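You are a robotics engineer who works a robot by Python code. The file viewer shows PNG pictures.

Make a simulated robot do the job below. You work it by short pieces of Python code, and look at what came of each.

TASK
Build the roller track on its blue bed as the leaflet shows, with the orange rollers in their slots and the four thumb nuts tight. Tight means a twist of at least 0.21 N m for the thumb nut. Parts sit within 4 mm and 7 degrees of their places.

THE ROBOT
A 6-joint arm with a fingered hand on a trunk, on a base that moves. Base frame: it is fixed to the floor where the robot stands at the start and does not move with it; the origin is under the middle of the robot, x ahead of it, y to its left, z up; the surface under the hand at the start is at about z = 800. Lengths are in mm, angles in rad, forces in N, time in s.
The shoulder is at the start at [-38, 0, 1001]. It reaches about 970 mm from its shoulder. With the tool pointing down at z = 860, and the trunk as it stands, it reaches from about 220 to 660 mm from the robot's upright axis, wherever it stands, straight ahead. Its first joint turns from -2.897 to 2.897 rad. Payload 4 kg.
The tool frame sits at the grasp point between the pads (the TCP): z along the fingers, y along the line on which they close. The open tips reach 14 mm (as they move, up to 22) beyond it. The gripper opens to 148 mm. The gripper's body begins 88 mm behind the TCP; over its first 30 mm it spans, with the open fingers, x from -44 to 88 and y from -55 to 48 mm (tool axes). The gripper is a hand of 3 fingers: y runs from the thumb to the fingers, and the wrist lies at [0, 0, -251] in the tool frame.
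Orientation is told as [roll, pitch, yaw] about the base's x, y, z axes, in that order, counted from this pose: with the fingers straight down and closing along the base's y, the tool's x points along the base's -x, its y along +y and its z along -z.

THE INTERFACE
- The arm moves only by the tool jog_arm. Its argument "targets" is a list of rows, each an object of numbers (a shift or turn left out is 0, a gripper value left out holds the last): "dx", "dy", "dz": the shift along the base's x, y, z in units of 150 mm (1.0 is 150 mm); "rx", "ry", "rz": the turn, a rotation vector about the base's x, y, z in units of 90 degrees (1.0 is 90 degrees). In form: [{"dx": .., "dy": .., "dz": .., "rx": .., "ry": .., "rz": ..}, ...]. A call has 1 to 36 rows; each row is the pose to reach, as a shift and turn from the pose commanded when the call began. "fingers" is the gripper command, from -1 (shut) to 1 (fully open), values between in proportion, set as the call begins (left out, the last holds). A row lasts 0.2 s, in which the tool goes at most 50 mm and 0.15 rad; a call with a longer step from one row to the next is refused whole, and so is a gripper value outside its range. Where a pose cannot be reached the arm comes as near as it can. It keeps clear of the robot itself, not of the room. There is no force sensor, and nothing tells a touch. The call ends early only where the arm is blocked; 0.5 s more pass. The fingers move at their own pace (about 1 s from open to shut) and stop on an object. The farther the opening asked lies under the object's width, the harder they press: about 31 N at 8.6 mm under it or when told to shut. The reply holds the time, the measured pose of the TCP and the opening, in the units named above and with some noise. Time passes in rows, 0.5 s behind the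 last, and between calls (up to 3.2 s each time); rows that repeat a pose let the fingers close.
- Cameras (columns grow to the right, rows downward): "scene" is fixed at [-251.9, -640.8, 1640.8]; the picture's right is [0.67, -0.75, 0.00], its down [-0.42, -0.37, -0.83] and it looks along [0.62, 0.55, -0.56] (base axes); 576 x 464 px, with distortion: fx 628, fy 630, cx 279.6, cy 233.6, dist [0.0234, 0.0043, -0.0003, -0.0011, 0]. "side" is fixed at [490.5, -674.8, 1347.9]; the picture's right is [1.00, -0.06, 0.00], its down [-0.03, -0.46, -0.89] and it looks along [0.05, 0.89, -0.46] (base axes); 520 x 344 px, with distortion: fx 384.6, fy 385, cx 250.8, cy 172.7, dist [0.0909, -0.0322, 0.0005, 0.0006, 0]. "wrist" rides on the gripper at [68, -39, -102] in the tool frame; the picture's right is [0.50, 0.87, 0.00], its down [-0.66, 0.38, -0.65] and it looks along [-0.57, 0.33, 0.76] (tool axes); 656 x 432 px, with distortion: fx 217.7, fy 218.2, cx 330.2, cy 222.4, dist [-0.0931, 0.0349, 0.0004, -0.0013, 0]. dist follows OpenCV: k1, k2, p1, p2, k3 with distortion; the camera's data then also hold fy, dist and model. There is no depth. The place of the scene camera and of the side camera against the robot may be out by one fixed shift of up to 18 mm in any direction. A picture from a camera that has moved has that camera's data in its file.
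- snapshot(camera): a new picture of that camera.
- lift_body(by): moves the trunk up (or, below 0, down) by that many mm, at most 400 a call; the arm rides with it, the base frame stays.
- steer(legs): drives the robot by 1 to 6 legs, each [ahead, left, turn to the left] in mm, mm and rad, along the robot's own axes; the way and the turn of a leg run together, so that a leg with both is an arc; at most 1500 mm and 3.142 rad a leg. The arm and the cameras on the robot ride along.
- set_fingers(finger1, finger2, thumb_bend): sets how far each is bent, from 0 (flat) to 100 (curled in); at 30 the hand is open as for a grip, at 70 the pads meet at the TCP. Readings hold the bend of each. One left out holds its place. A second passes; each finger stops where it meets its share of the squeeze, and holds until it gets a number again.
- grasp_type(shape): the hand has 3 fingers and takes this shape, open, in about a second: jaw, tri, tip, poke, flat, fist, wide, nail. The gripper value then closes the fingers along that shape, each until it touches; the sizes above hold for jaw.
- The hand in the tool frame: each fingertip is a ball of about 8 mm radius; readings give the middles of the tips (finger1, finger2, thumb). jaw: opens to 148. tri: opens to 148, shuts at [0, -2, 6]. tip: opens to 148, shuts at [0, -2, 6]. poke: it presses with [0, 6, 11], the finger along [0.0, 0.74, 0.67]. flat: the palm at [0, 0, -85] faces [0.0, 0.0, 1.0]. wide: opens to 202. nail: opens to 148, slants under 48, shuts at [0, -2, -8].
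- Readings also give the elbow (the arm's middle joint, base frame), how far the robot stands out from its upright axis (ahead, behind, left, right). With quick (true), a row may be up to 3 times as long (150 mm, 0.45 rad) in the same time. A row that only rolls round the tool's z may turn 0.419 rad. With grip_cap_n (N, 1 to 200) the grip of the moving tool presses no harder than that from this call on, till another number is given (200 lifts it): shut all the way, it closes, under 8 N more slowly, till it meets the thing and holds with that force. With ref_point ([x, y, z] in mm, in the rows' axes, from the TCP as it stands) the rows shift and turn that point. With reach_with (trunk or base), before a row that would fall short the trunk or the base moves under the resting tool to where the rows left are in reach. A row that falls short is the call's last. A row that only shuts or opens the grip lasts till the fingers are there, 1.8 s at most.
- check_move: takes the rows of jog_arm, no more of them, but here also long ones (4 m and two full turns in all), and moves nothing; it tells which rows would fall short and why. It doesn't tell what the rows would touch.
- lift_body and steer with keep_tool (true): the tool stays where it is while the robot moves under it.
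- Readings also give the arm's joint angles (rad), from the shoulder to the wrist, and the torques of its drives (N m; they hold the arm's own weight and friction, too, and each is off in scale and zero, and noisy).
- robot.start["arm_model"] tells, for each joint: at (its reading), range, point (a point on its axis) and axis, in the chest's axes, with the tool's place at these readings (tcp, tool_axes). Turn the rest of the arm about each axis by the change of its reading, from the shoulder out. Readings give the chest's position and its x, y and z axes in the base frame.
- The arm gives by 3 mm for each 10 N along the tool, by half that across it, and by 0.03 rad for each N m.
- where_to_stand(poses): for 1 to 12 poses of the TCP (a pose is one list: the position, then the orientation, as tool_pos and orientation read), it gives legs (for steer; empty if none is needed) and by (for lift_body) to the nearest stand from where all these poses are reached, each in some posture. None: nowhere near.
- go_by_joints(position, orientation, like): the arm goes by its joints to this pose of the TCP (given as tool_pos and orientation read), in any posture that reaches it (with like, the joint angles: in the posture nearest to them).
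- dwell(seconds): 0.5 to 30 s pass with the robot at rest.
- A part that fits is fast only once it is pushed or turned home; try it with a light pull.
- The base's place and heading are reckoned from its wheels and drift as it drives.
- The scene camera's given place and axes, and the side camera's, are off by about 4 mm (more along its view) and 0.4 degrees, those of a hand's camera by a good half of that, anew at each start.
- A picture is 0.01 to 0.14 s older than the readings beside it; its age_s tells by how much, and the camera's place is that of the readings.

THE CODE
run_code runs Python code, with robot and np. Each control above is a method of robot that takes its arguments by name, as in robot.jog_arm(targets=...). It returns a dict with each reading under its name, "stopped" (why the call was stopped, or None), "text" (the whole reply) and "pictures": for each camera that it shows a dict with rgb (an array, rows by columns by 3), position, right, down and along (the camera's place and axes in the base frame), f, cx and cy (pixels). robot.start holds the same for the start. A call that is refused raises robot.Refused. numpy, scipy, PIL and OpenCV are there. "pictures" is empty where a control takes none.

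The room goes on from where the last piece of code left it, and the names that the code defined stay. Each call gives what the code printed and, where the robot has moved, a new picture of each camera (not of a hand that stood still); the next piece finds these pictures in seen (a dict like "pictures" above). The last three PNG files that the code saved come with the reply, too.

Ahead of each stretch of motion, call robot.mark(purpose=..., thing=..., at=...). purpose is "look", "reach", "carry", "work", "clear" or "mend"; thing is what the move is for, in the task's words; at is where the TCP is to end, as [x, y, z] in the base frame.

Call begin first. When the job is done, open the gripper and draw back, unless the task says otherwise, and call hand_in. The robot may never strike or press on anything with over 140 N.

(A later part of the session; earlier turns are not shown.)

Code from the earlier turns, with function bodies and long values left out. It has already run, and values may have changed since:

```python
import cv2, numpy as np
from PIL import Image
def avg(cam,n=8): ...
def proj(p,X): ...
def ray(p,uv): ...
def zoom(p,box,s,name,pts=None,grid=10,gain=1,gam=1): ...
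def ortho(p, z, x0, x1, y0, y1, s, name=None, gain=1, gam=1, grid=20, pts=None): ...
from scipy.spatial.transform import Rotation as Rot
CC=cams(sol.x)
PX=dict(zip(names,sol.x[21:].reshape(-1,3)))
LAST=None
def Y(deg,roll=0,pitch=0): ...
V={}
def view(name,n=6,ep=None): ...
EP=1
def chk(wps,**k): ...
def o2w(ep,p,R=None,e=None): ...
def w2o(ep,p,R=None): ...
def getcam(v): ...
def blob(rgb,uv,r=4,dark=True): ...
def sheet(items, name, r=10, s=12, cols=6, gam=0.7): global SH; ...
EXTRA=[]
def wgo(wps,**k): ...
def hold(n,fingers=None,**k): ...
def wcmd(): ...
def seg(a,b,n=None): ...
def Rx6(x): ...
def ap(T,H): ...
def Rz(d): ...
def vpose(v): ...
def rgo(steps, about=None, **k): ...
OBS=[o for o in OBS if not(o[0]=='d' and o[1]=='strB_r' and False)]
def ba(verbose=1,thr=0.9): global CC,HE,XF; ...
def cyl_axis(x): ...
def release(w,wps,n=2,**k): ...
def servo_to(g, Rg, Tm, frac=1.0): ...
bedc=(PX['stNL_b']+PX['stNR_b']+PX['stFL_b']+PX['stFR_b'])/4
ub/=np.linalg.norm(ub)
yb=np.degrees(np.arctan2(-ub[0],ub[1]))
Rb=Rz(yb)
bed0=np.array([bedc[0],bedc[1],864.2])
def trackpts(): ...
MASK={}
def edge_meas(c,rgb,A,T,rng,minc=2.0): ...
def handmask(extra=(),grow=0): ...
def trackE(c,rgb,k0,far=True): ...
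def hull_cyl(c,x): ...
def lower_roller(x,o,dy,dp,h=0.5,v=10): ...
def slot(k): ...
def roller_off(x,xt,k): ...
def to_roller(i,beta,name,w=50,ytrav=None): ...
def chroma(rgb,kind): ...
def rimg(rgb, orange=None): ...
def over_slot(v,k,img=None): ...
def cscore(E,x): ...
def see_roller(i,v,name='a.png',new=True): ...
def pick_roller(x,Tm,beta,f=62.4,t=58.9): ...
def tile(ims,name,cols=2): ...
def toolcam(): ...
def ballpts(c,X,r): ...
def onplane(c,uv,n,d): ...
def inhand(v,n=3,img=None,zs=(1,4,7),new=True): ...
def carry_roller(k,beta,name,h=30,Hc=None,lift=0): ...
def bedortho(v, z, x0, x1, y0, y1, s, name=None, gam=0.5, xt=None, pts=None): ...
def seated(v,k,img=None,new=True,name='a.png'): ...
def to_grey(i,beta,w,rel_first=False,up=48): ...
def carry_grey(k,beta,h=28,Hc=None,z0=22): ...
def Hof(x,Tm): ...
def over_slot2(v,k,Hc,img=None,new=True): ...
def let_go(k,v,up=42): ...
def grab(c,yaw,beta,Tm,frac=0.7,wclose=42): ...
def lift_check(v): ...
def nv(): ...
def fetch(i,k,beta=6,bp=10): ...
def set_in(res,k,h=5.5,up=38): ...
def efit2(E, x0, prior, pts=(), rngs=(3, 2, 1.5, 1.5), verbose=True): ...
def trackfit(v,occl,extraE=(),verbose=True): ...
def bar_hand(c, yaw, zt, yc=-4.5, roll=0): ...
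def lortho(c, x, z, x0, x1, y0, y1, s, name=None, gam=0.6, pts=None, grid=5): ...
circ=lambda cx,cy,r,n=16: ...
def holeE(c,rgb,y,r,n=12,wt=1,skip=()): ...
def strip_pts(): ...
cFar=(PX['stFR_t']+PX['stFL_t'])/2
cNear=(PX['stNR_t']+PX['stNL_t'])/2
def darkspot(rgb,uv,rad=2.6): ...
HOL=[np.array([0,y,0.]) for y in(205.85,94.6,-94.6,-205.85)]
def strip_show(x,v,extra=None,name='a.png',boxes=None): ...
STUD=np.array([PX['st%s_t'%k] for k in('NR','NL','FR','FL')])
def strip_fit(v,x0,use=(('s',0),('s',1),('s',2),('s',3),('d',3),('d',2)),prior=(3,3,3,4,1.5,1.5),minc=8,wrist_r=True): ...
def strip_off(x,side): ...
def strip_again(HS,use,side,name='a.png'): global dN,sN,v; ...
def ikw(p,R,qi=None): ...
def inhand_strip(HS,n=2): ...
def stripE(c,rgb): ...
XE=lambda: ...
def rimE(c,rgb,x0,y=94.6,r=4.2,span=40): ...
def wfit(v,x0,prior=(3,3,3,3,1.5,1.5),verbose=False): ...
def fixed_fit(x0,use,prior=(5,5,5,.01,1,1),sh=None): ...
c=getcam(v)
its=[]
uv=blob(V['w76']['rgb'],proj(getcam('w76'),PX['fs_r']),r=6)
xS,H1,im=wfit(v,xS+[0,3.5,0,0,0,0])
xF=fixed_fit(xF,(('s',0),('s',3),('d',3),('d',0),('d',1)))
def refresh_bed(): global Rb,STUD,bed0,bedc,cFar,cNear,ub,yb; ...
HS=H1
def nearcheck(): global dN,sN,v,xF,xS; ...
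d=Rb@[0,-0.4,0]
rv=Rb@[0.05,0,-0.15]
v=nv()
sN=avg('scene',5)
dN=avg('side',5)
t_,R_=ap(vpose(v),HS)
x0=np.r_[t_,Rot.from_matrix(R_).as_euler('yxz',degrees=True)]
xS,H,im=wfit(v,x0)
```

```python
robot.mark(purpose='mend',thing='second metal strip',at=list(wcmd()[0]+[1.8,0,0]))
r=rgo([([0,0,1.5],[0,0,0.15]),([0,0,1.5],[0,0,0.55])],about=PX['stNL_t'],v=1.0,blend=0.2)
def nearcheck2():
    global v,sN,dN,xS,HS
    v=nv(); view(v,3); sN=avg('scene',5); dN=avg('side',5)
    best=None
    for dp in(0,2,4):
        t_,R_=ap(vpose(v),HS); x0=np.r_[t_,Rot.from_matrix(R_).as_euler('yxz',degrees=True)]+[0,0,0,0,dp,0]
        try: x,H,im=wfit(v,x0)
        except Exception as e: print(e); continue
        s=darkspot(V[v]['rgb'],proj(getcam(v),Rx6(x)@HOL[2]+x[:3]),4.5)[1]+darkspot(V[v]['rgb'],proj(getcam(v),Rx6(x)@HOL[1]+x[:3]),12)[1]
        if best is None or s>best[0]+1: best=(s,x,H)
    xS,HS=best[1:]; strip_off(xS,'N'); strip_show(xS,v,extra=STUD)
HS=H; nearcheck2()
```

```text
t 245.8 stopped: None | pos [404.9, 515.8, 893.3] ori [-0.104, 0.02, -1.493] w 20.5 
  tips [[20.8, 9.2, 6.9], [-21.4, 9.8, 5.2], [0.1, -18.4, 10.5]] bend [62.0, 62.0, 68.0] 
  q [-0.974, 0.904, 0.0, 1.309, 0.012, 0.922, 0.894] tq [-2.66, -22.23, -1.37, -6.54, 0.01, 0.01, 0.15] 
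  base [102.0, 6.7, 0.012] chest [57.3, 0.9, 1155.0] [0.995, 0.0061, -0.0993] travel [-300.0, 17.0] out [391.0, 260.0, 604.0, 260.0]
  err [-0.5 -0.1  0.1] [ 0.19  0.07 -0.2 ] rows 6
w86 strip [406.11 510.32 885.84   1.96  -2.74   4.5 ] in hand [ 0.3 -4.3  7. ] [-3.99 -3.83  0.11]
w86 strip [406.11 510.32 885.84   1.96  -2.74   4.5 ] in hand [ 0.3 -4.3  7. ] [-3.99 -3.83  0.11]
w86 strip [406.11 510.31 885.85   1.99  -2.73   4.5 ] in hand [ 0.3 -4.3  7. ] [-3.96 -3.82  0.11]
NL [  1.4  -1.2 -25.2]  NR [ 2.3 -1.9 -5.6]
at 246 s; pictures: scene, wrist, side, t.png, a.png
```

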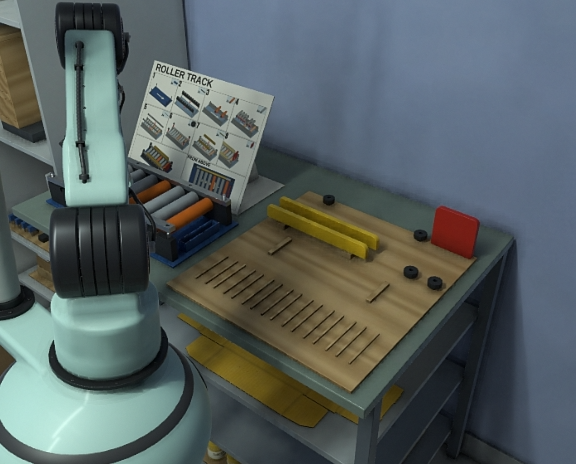

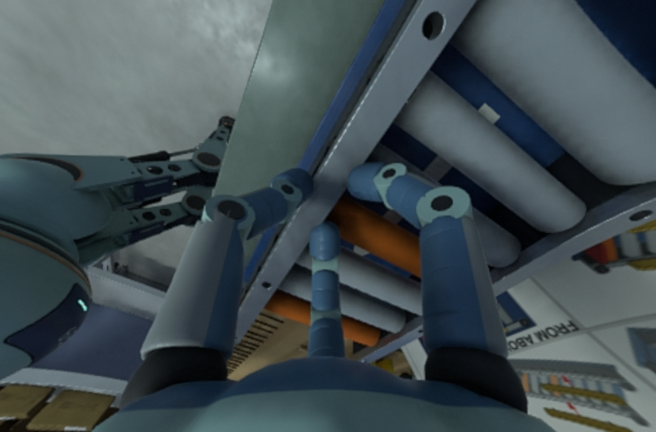

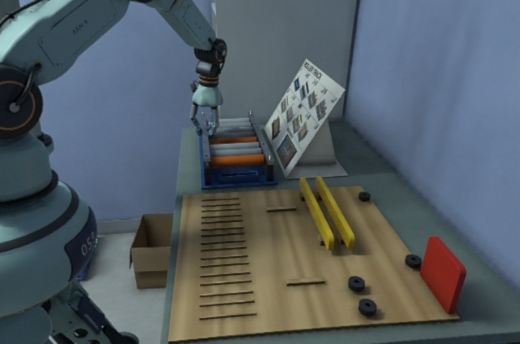

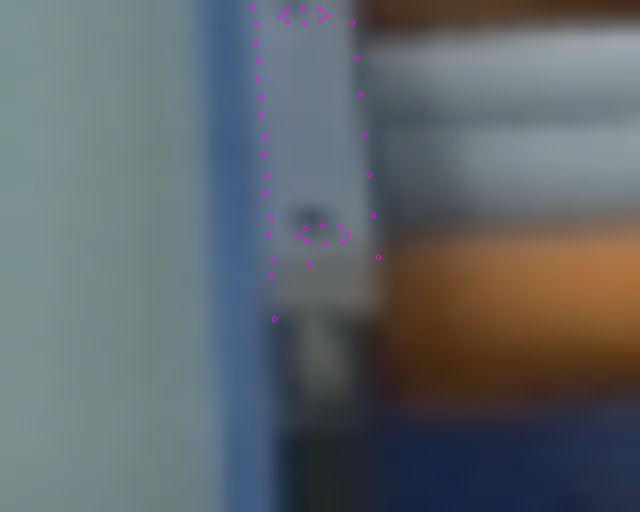

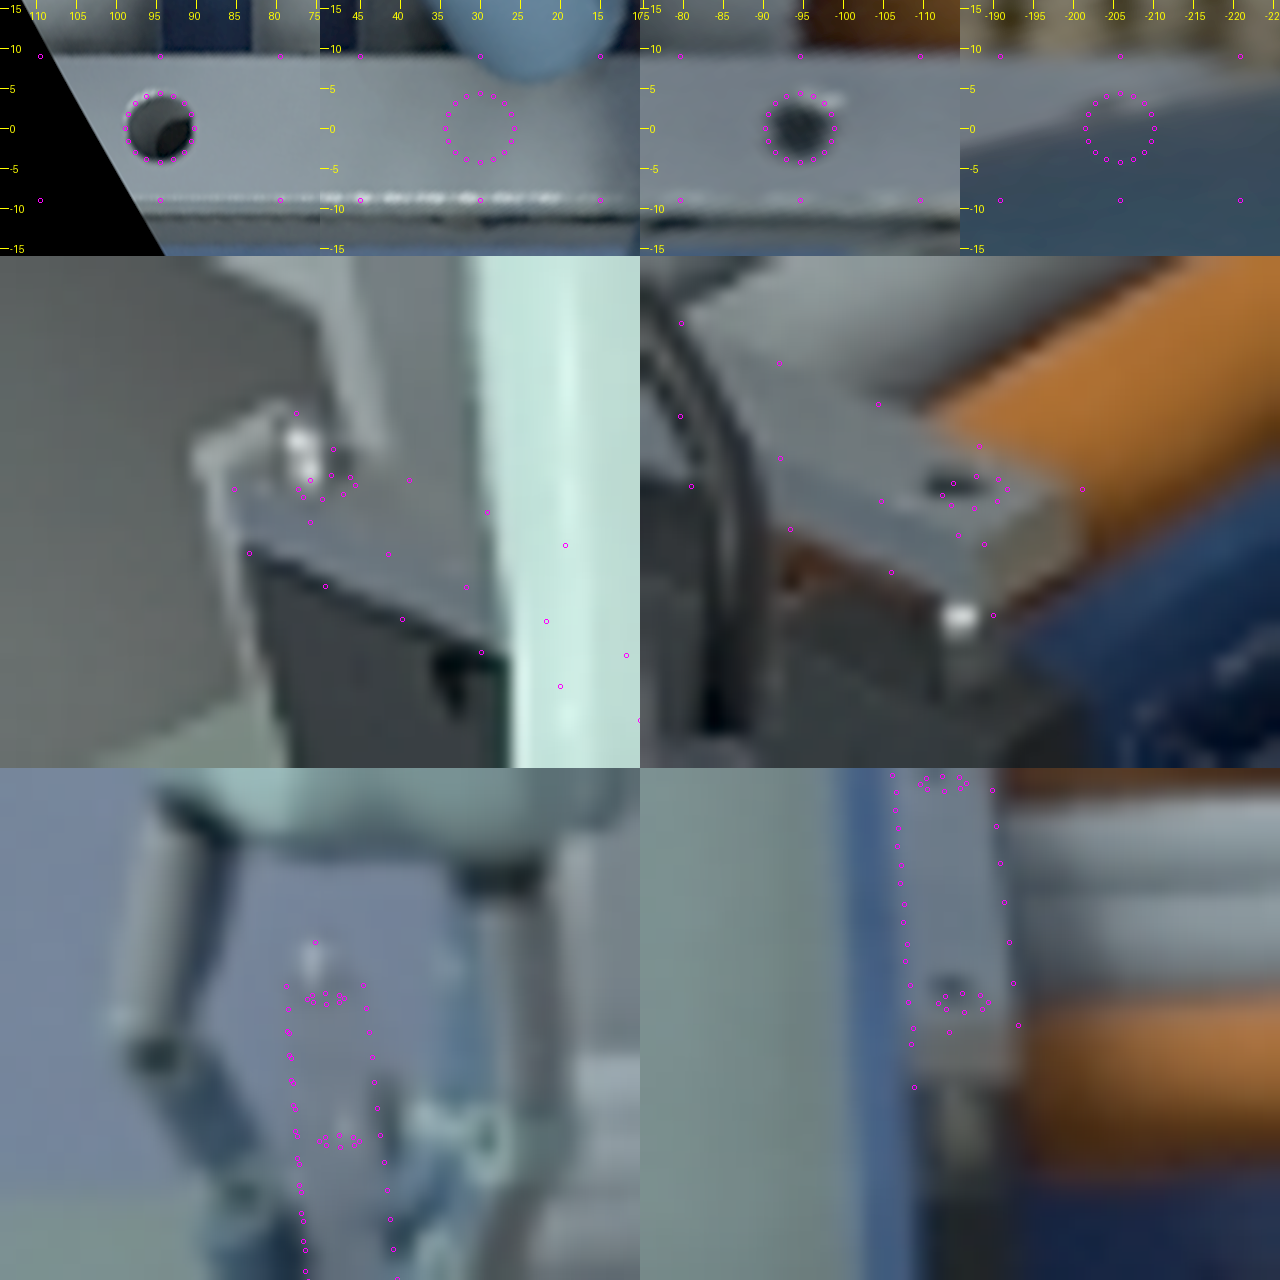

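```python
robot.mark(purpose='carry',thing='second metal strip',at=list(wcmd()[0]+[0,0,-3]))
r=rgo([([0,0,-3.2],Rb@[1.9,0,0])],about=xS[:3],v=3,w=0.015)
p,R=wcmd()
robot.mark(purpose='clear',thing='second metal strip',at=list(p+[10,-50,42]))
r=release(50,[(p+[0,0,22],R),(p+[10,-50,42],R)],n=2,v=22,blend=6)
v=nv(); view(v,4); sN=avg('scene',8); dN=avg('side',8)
strip_show(np.r_[cNear[:2],876.5,0,0,yb],v,extra=STUD)
```

```text
t 246.8 stopped: None | pos [405.1, 517.1, 890.9] ori [-0.105, 0.045, -1.493] w 20.5 
  tips [[20.8, 9.2, 6.9], [-21.0, 8.9, 6.2], [0.1, -18.4, 10.5]] bend [62.0, 62.0, 68.0] 
  q [-0.967, 0.897, 0.0, 1.33, 0.033, 0.888, 0.869] tq [-1.53, -22.43, -1.4, -6.66, -0.09, -0.18, 0.11] 
  base [102.0, 6.7, 0.012] chest [57.4, 1.1, 1155.0] [0.995, 0.0061, -0.0994] travel [-300.0, 17.0] out [393.0, 260.0, 601.0, 260.0]
  err [-0.3  1.5  0.9] [-0.28  0.1  -0.2 ] rows 4
  err [-0.4 -0.5 -0.3] [-0.09 -0.12 -0.15] rows 8
at 250 s; pictures: scene, wrist, side, t.png, a.png
```

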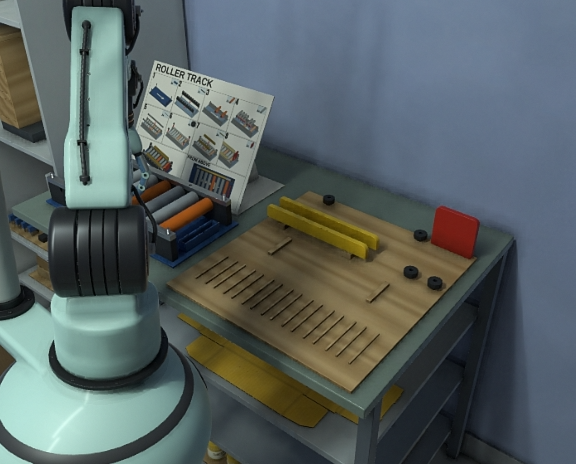

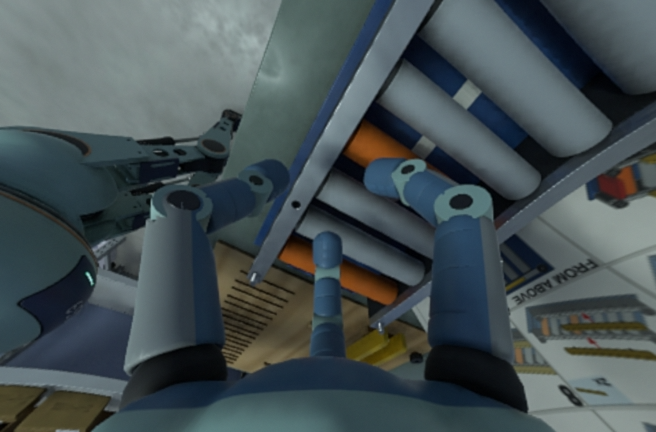

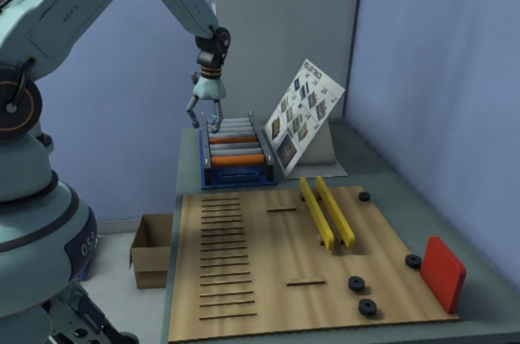

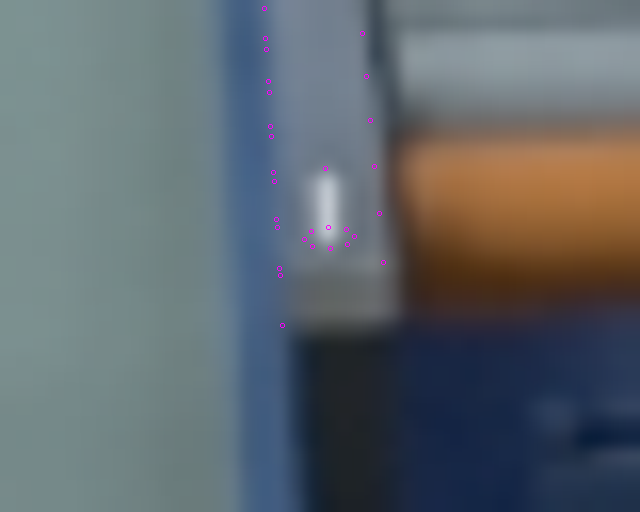

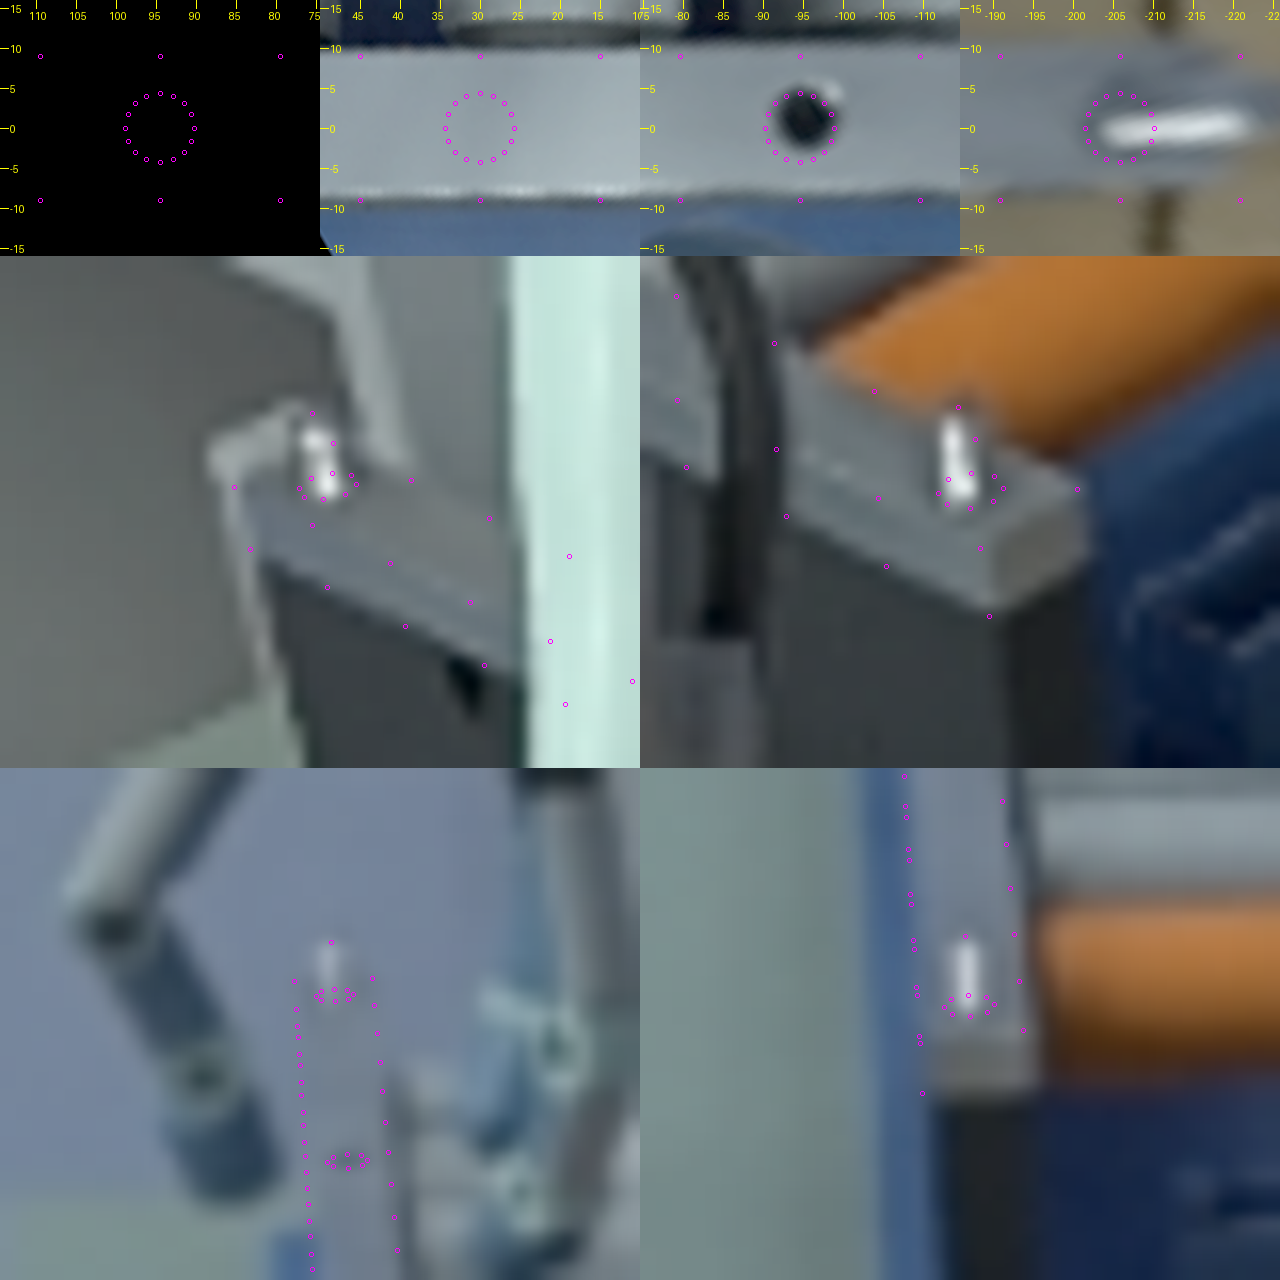

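```python
ims=[]
for vv,k in (('w82','nut3b'),('w80','nut3b'),('w78','nut2'),('w69','nut4'),('w77','nut3b'),('w68','nut4')):
    try:
        u=np.round(proj(getcam(vv),PX[k])).astype(int); ims.append(zoom(V[vv],(u[0]-35,u[1]-35,u[0]+35,u[1]+35),6,'t.png',gam=.45,grid=0))
    except Exception as e: print(vv,e)
tile(ims,'a.png',cols=3)
# leaflet plane
A=np.array([652,331,804.]);B=np.array([625,749,804.]); ex=(A-B)/np.linalg.norm(A-B); nb=np.cross([0,0,1],ex); nb*=np.sign(nb[0]); up=np.cos(np.radians(30))*np.array([0,0,1])+np.sin(np.radians(30))*nb
def leaf(vv,s=3.2):
    c=getcam(vv) if vv in V else dict(CC[vv],rgb=(sN if vv=='s' else dN)['rgb'])
    U,W=np.meshgrid(np.arange(0,420,1/s),np.arange(300,0,-1/s)); P=B+U[...,None]*ex+W[...,None]*up
    uv=proj(c,P).astype(np.float32); return Image.fromarray((np.clip(cv2.remap(c['rgb'],uv[...,0],uv[...,1],cv2.INTER_CUBIC)/160.,0,1)**.8*255).astype(np.uint8))
leaf('w72').save('b.png'); leaf('w76').save('c.png')
```

```text
code122:12: RuntimeWarning: overflow encountered in cast
  uv=proj(c,P).astype(np.float32); return Image.fromarray((np.clip(cv2.remap(c['rgb'],uv[...,0],uv[...,1],cv2.INTER_CUBIC)/160.,0,1)**.8*255).astype(np.uint8))
at 250 s; pictures: a.png, b.png, c.png
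```

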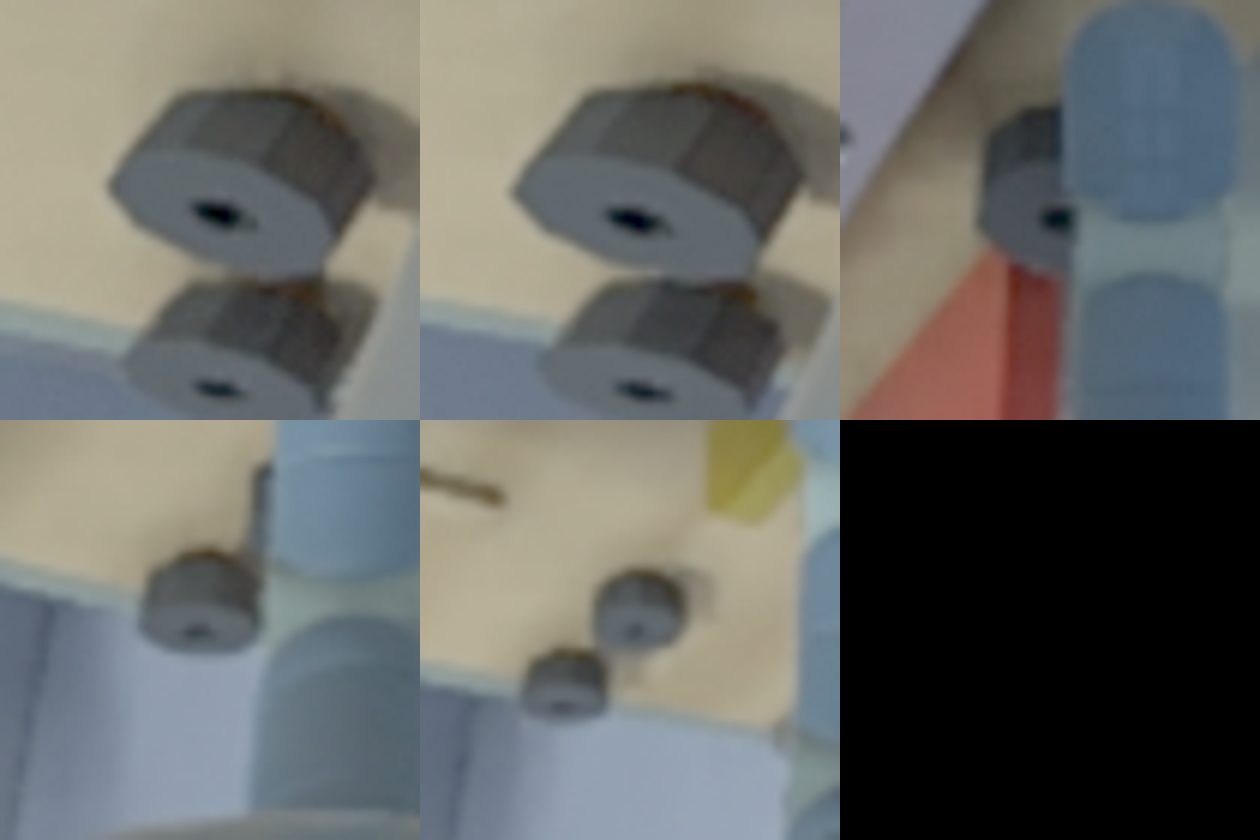

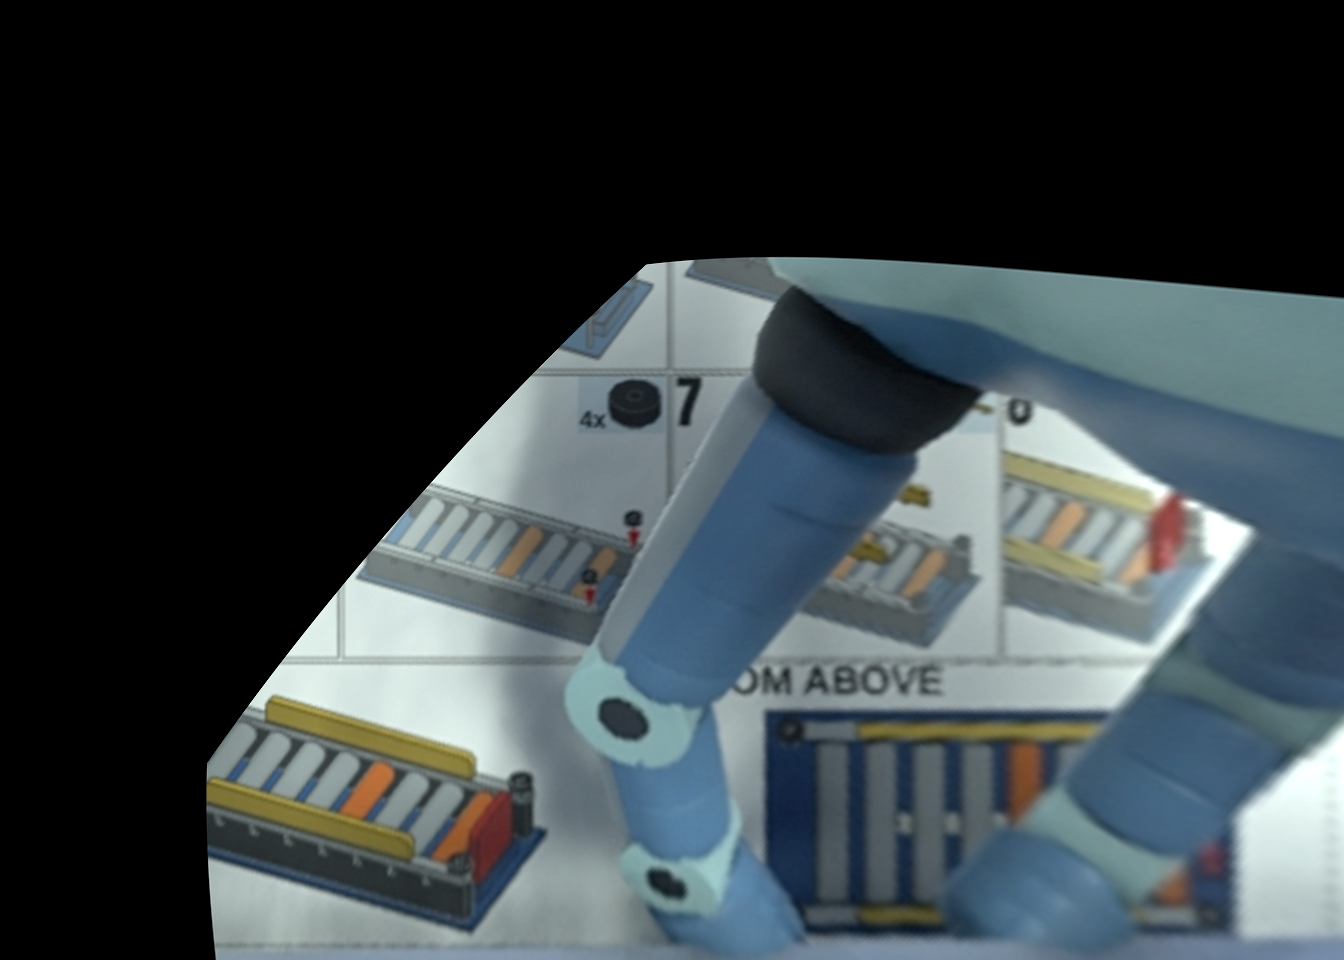

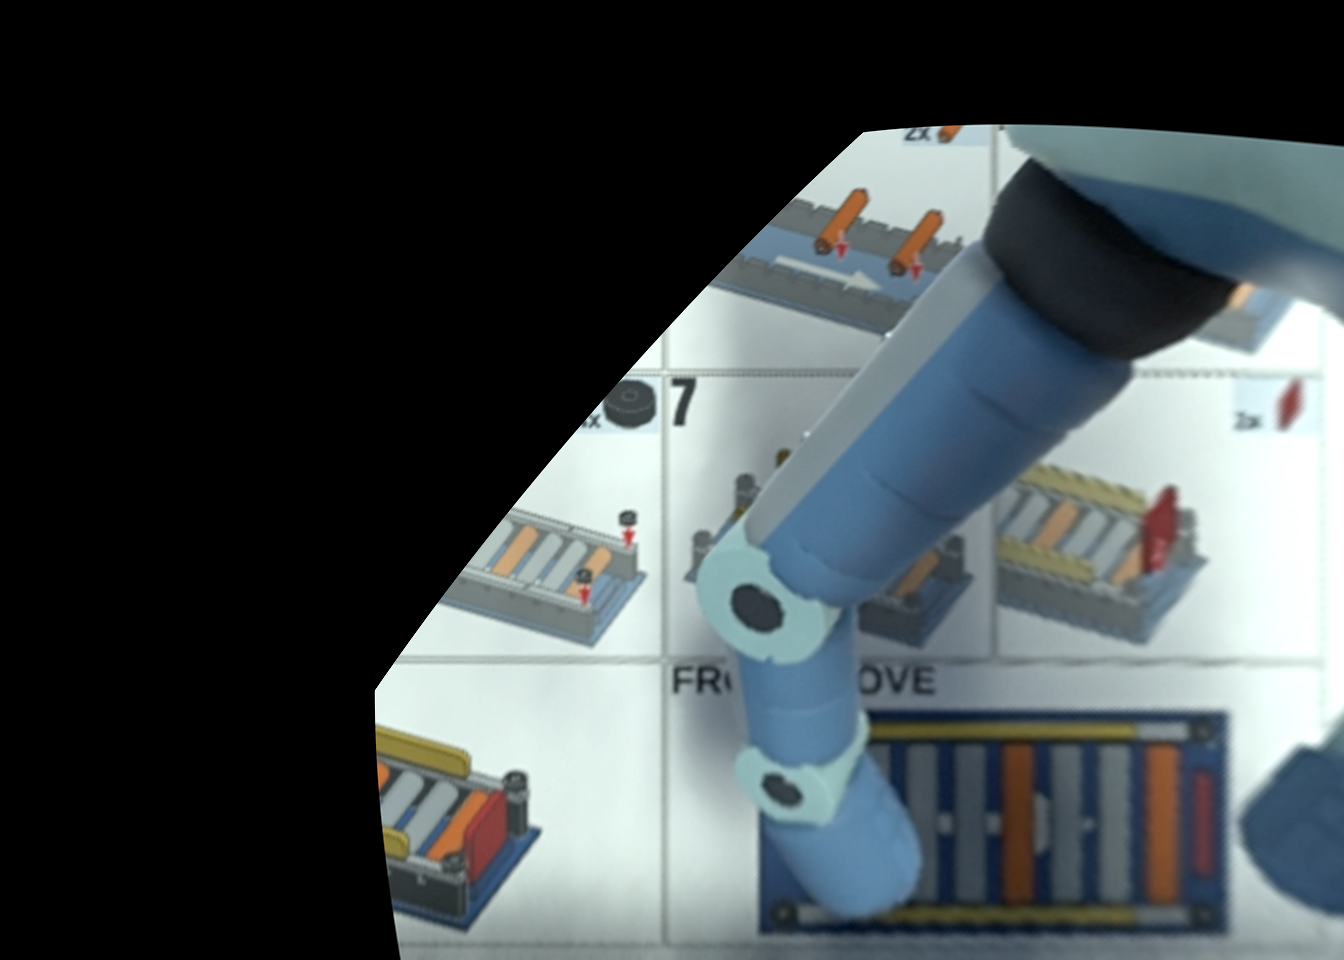

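```python
n4=PX['nut4']; print(n4)
g=np.r_[n4[:2],826.5]; Rg=Y(25); hv=g+[0,0,34]; p,R=wcmd()
wps=[([540,200,925],Y(-42)),([690,-115,895],Y(16)),(hv,Rg)]
print(chk([w2o(EP,*q) for q in wps]))
robot.mark(purpose='reach',thing='thumb nut',at=list(g))
r=wgo(wps,fingers=46,v=44,blend=30)
v=nv(); view(v,5); c=getcam(v); print(v,vpose(v)[0],wcmd()[0])
ortho(c,n4[2],n4[0]-30,n4[0]+30,n4[1]-30,n4[1]+90,11,'a.png',gam=.5,grid=10,pts=circ(n4[0],n4[1],15.5,24)+[n4,PX['nut3b']])
```

```text
[ 720.05  -180.673  826.586]
every row is in reach
t 253.9 stopped: None | pos [717.4, -175.5, 860.6] ori [0.002, 0.001, 0.436] w 45.3 
  tips [[26.9, 15.4, 6.1], [-25.9, 14.8, 6.4], [0.0, -30.9, 6.6]] bend [58.0, 58.0, 58.0] 
  q [0.278, 1.019, 0.0, 1.087, 0.035, 0.942, -2.299] tq [-0.3, -21.7, -1.26, -6.43, -0.28, -0.17, 0.16] 
  base [102.0, 6.7, 0.012] chest [57.3, 0.8, 1155.0] [0.9951, 0.0061, -0.0991] travel [-300.0, 17.0] out [668.0, 260.0, 334.0, 271.0]
  err [-0.8 -2.   0.1] [ 0.08  0.1  -0.21] rows 19
w88 [ 720.02  -181.16   858.862] [ 720.05  -180.673  860.5  ]
at 254 s; pictures: scene, wrist, side, a.png
```

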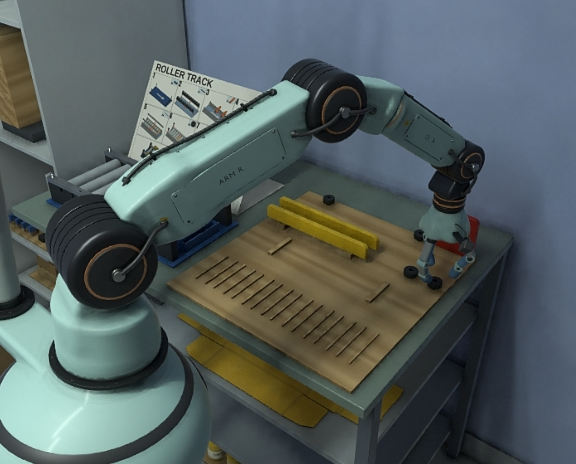

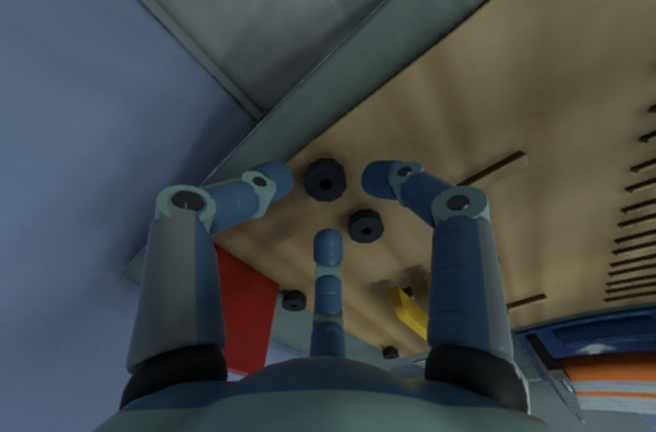

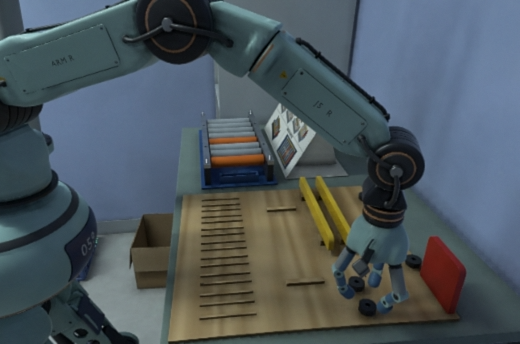

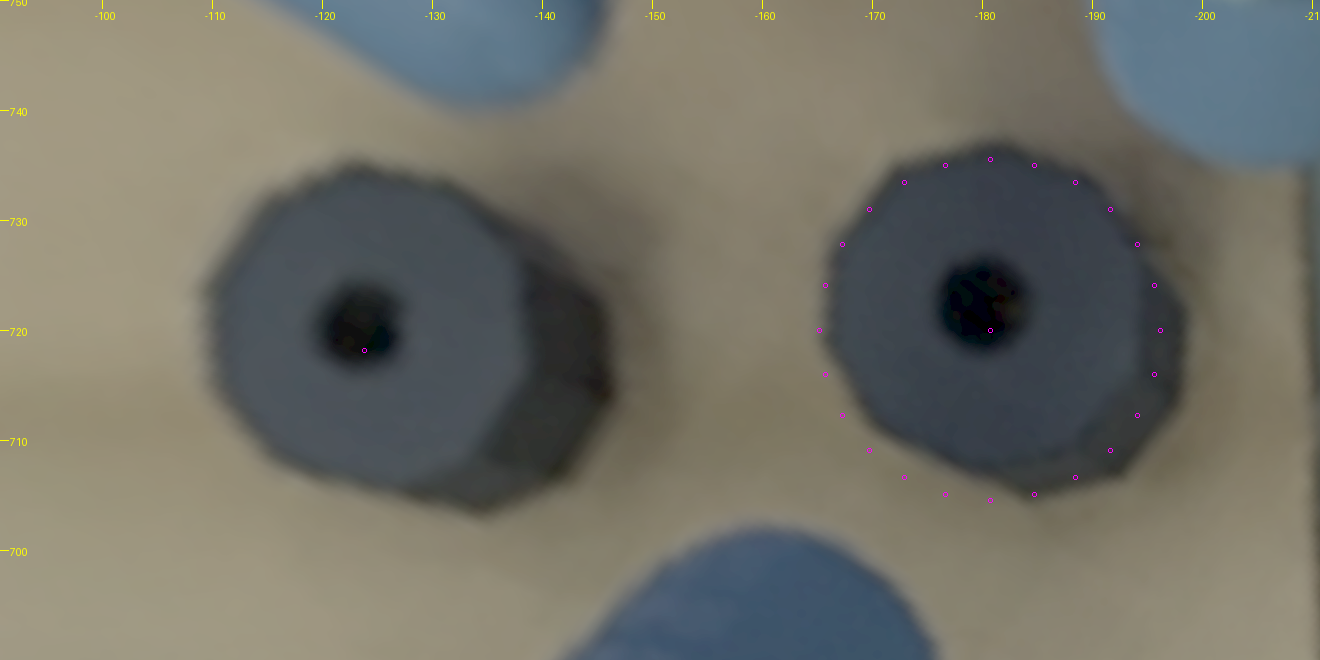

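```python
NR_=15.0; NH=13.0
def nutE(c,rgb,x0,R=None,H=None,occl=None,bottom=True):
    R=NR_ if R is None else R; H=NH if H is None else H
    cl=Rx6(x0).T@(c['position']-x0[:3]); E=[]
    for i in range(10):
        a0,a1=np.radians(36*i),np.radians(36*i+36); p0=R*np.array([np.cos(a0),np.sin(a0),0]); p1=R*np.array([np.cos(a1),np.sin(a1),0])
        m=(p0+p1)/2; n=m/np.linalg.norm(m); f=(cl-m)@n/np.linalg.norm(cl-m)
        a,b=p0+.2*(p1-p0),p0+.8*(p1-p0)
        if f<0.02: E.append((c,rgb,a,b,1))
        elif f>0.15:
            E.append((c,rgb,a,b,.6))
            if bottom: E.append((c,rgb,a-[0,0,H],b-[0,0,H],1))
    return E+holeE(c,rgb,0,4.2,n=10)
def nut_pts(R=None,H=None):
    R=NR_ if R is None else R; H=NH if H is None else H
    return np.array([[a,b,z] for z in(0,-H) for a,b in circ(0,0,R,10)]+[[a,b,0] for a,b in circ(0,0,4.2,8)])
def escore(E,x):
    R=Rx6(x); s=[]
    for e in E:
        c,rgb,a,b=e[:4]; A=seg(np.array(a,float),np.array(b,float),3)@R.T+x[:3]; u=proj(c,A); t=u[-1]-u[0]; t/=np.linalg.norm(t)+1e-9; n=np.array([-t[1],t[0]])
        g=rgb.astype(np.float32) if rgb.dtype!=np.float32 else rgb
        f=lambda q:cv2.remap(g,q[:,:1].astype(np.float32),q[:,1:].astype(np.float32),cv2.INTER_LINEAR)[:,0]
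        s.append(np.sqrt(np.linalg.norm(f(u+.8*n)-f(u-.8*n),axis=1)).mean())
    return float(np.mean(s))
def limg(rgb): return (np.log(rgb.astype(np.float32)+10)*60).astype(np.float32)
def nutfit(v,x0,prior=(3,3,.5,.1,.1,15),R=None,H=None,name='a.png',mask=None,quiet=False):
    c=getcam(v); rgb=limg(V[v]['rgb']); x0=np.array(x0,float)
    u=blob(V[v]['rgb'],proj(c,x0[:3]),r=6.5); n=Rx6(x0)[:,2]; d=ray(c,u); t=((x0[:3]-c['position'])@n)/(d@n); x0[:3]=c['position']+t*d
    if mask is not None: MASK[id(rgb)]=mask
    best=None
    for a in(0,9,18,27):
        xi=x0+[0,0,0,0,0,0]; Ri=Rx6(x0)@Rz(a); xi[3:]=Rot.from_matrix(Ri).as_euler('yxz',degrees=True)
        E=nutE(c,rgb,xi,R,H); x=efit2(E,xi,prior,rngs=(2.5,1.5,1.2),verbose=False); s=escore(E,x)
        if best is None or s>best[0]: best=(s,x)
    MASK.pop(id(rgb),None)
    x=best[1]; Tm=vpose(v)
    if not quiet: print(v,'nut',np.round(x,1),'score %.2f'%best[0],'in hand',np.round(Tm[1].T@(x[:3]-Tm[0]),1),'axis',np.round(np.degrees(Tm[1].T@Rx6(x)[:,2])[:2],1))
    if name:
        u=np.round(proj(c,x[:3])).astype(int); zoom(V[v],(u[0]-60,u[1]-50,u[0]+60,u[1]+50),8,name,gam=.5,pts=proj(c,nut_pts(R,H)@Rx6(x).T+x[:3]),grid=0)
    return x,best[0]
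for R_ in(14.5,15,15.5):
    for H_ in(12,13,14):
        print(R_,H_,end=' '); nutfit(v,np.r_[722,-180,826.6,0,0,0],R=R_,H=H_,name=None)
xn,_=nutfit(v,np.r_[722,-180,826.6,0,0,0])
```

```text
14.5 12 w88 nut [ 721.9 -180.6  827.8   -0.     0.    -2.5] score 6.76 in hand [-2.  -0.3 31.1] axis [-0.  0.]
14.5 13 w88 nut [ 722.1 -180.4  827.4   -0.     0.    -3.7] score 6.83 in hand [-2.2 -0.2 31.5] axis [-0.  0.]
14.5 14 w88 nut [ 722.4 -180.1  827.    -0.     0.    -3.4] score 6.76 in hand [-2.6 -0.  31.9] axis [0. 0.]
15 12 w88 nut [ 722.3 -180.1  826.8    0.    -0.    31.9] score 6.97 in hand [-2.5 -0.  32.1] axis [-0.   0.1]
15 13 w88 nut [ 722.5 -179.8  826.4   -0.     0.    32.1] score 6.95 in hand [-2.8  0.1 32.5] axis [-0.  0.]
15 14 w88 nut [ 722.5 -179.8  826.3   -0.     0.    32.1] score 6.83 in hand [-2.8  0.1 32.5] axis [-0.  0.]
15.5 12 w88 nut [ 722.8 -179.5  825.5    0.    -0.    32.3] score 6.86 in hand [-3.2  0.3 33.4] axis [-0.   0.1]
15.5 13 w88 nut [ 722.8 -179.5  825.6    0.    -0.    34.3] score 6.72 in hand [-3.2  0.3 33.3] axis [-0.   0.1]
15.5 14 w88 nut [ 722.7 -179.6  825.7    0.    -0.    32.5] score 6.52 in hand [-3.1  0.2 33.1] axis [-0.   0.1]
w88 nut [ 722.5 -179.8  826.4   -0.     0.    32.1] score 6.95 in hand [-2.8  0.1 32.5] axis [-0.  0.]
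at 254 s; pictures: a.png
```

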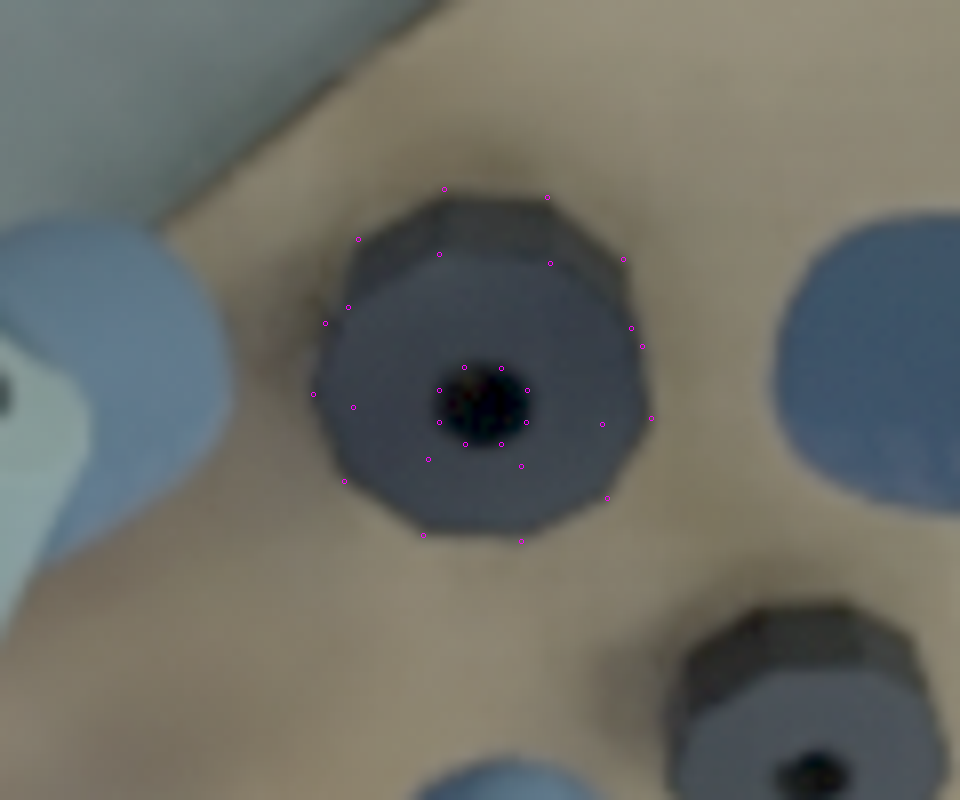

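```python
NH=12.5
Tm=vpose(v); g=np.r_[722.3,-180.1,827.6]; g2,R2=servo_to(g,Rg,Tm,0.7); print(g2)
robot.mark(purpose='reach',thing='thumb nut',at=list(g))
r=wgo([(g2,R2)],v=16,quiet=True)
r=hold(1,fingers=-1)
v=nv(); view(v,4)
xn,_=nutfit(v,np.r_[722.3,-180.1,826.6,0,0,0],prior=(3,3,2,4,4,15))
```

```text
[ 722.321 -179.759  828.747]
  err [ 0.5 -0.6 -0.2] [-0.01 -0.02 -0.46] rows 4
t 256.7 stopped: None | pos [720.8, -173.1, 828.5] ori [-0.001, 0.0, 0.433] w 27.0 
  tips [[15.8, 9.9, 5.0], [-15.0, 10.0, 5.5], [-0.3, -20.5, 5.2]] bend [65.0, 65.0, 62.0] 
  q [0.272, 1.086, 0.0, 1.045, 0.033, 0.916, -2.292] tq [0.39, -22.58, -1.23, -6.13, -0.19, -0.12, 0.13] 
  base [102.0, 6.8, 0.012] chest [57.3, 0.9, 1155.0] [0.995, 0.0061, -0.0992] travel [-300.0, 17.0] out [673.0, 260.0, 334.0, 269.0]
  err [ 0.3 -0.5 -0.2] [-0.01 -0.02 -0.46] rows 1
w89 nut [ 722.3 -181.8  829.3   -0.8   -0.4   -3.2] score 6.07 in hand [ 0.6 -0.8 -0.7] axis [0.6 0.7]
at 257 s; pictures: scene, wrist, side, a.png
```

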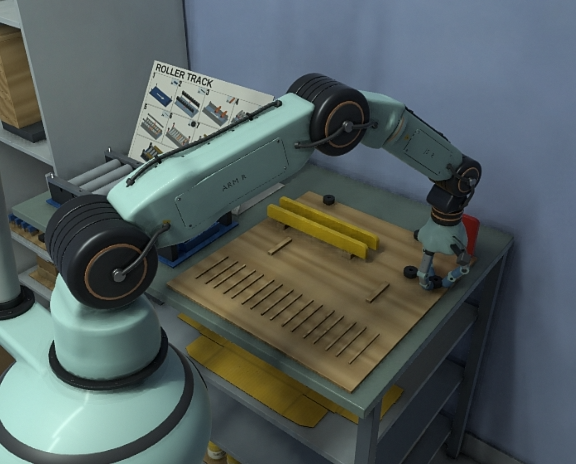

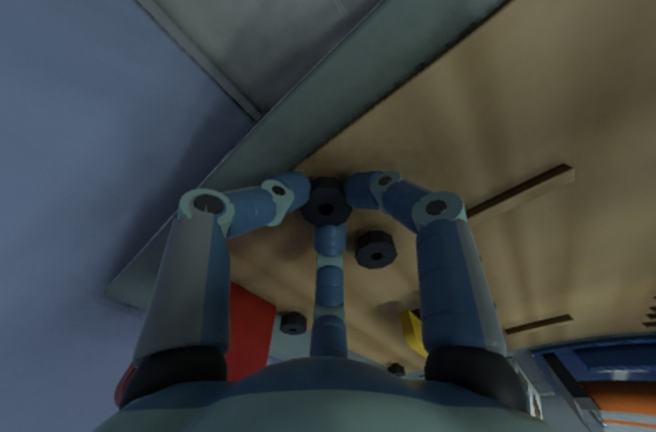

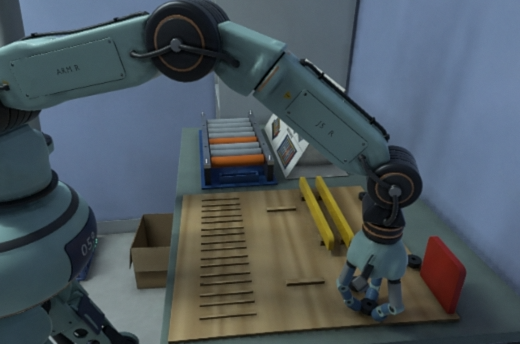

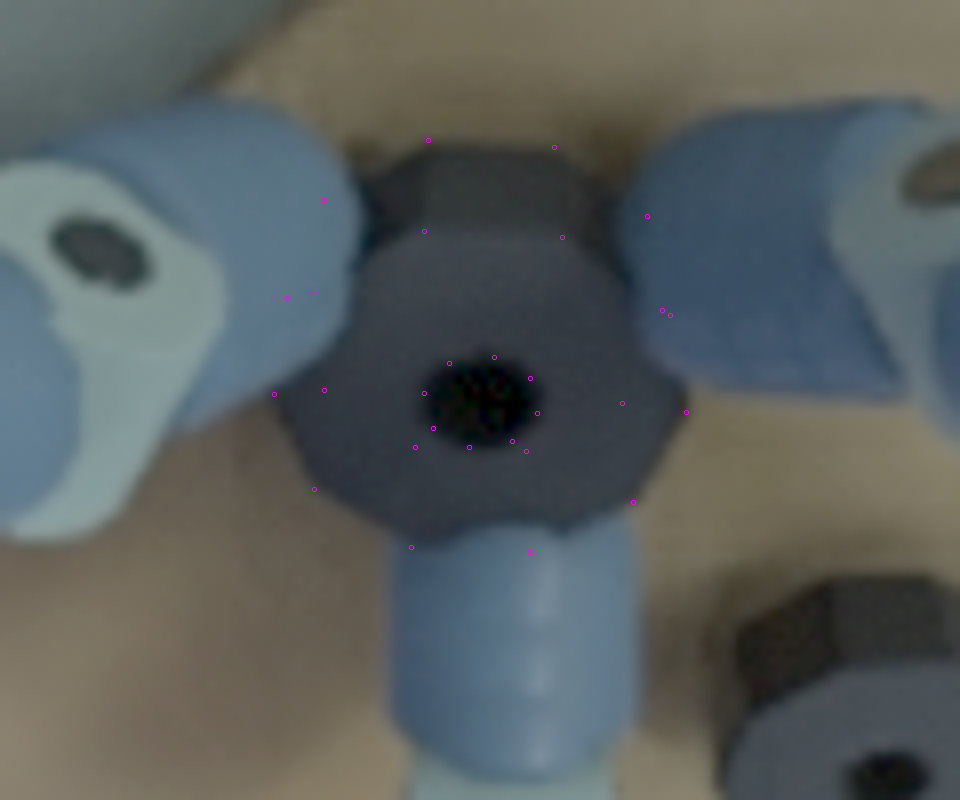

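```python
def yaw_for(p,q7):
    # upright hand's yaw at world point p that gives this last-joint angle
    sh=o2w(EP,np.array(LAST['chest position'])+30*np.array(LAST['chest axes'][0])); az=np.degrees(np.arctan2(p[1]-sh[1],p[0]-sh[0]))
    q=np.array([-np.radians(az),.8,1.4,0,.8,-1.58]); q,e=ikw(p,Y(az),q); 
    return az+np.degrees(q[5]-q7),q,e
st=PX['stNR_t']; hv=np.r_[st[:2],934]; y0,q,e=yaw_for(hv,-2.92); print(y0,q,e,yaw_for(hv,2.92)[0])
p,R=wcmd()
wps=[(p+[-8,8,45],Y(27)),([570,60,915],Y(72)),([hv[0]+14,hv[1]-30,936],Y(y0-7)),(hv,Y(y0))]
print(chk([w2o(EP,*q) for q in wps]))
robot.mark(purpose='carry',thing='thumb nut',at=[st[0],st[1],903])
r=wgo(wps,v=44,blend=22)
v=nv(); view(v,5); c=getcam(v); print(v,vpose(v)[0],wcmd()[0])
Tm=vpose(v); xn,_=nutfit(v,np.r_[Tm[0]+[0,0,.7],0,0,0],prior=(2,2,1.5,3,3,15),name='b.png')
def stud_show(v,k,name='a.png'):
    c=getcam(v); s=Rb.T@(PX['st%s_t'%k]-bed0); e=np.sign(s[1])
    i1=bedortho(v,12.3,s[0]-20,s[0]+20,s[1]-20,s[1]+20,14,pts=circ(s[0],s[1],4.3)+[(s[0]+a,s[1]+b) for a in(-9,9) for b in np.arange(-20,21,4) if b*e<11]+[(s[0]+a,s[1]+e*11.5) for a in np.arange(-8,9,4)])
    i2=bedortho(v,s[2],s[0]-20,s[0]+20,s[1]-20,s[1]+20,14,pts=circ(s[0],s[1],2.5,10)); tile([i1,i2],name); print('stud in bed',s)
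stud_show(v,'NR')
```

```text
126.6718198182065 [-0.76   0.481  1.998 -0.122  0.594 -1.464] 1.7874913798044858e-13 -207.93553253819425
every row is in reach
t 260.5 stopped: None | pos [416.9, 313.3, 933.1] ori [0.004, 0.004, 2.21] w 27.2 
  tips [[14.9, 8.9, 3.8], [-16.1, 9.1, 4.2], [-0.3, -20.5, 5.2]] bend [65.0, 65.0, 62.0] 
  q [-0.761, 0.487, 0.0, 1.988, -0.124, 0.604, -2.915] tq [-0.99, -15.36, -1.3, -4.65, -0.11, -0.19, 0.11] 
  base [102.0, 6.7, 0.012] chest [57.4, 0.9, 1155.0] [0.995, 0.0061, -0.0993] travel [-300.0, 17.0] out [419.0, 260.0, 373.0, 260.0]
  err [ 1.   0.7 -0.9] [-0.32  0.05 -0.24] rows 17
w90 [421.439 307.486 934.052] [419.412 306.436 934.   ]
w90 nut [422.1 308.6 933.6  -0.    0.6  26.2] score 8.57 in hand [-0.5 -1.2  0.5] axis [0.6 0.5]
stud in bed [ -90.222 -205.32    25.426]
at 261 s; pictures: scene, wrist, side, b.png, a.png
```

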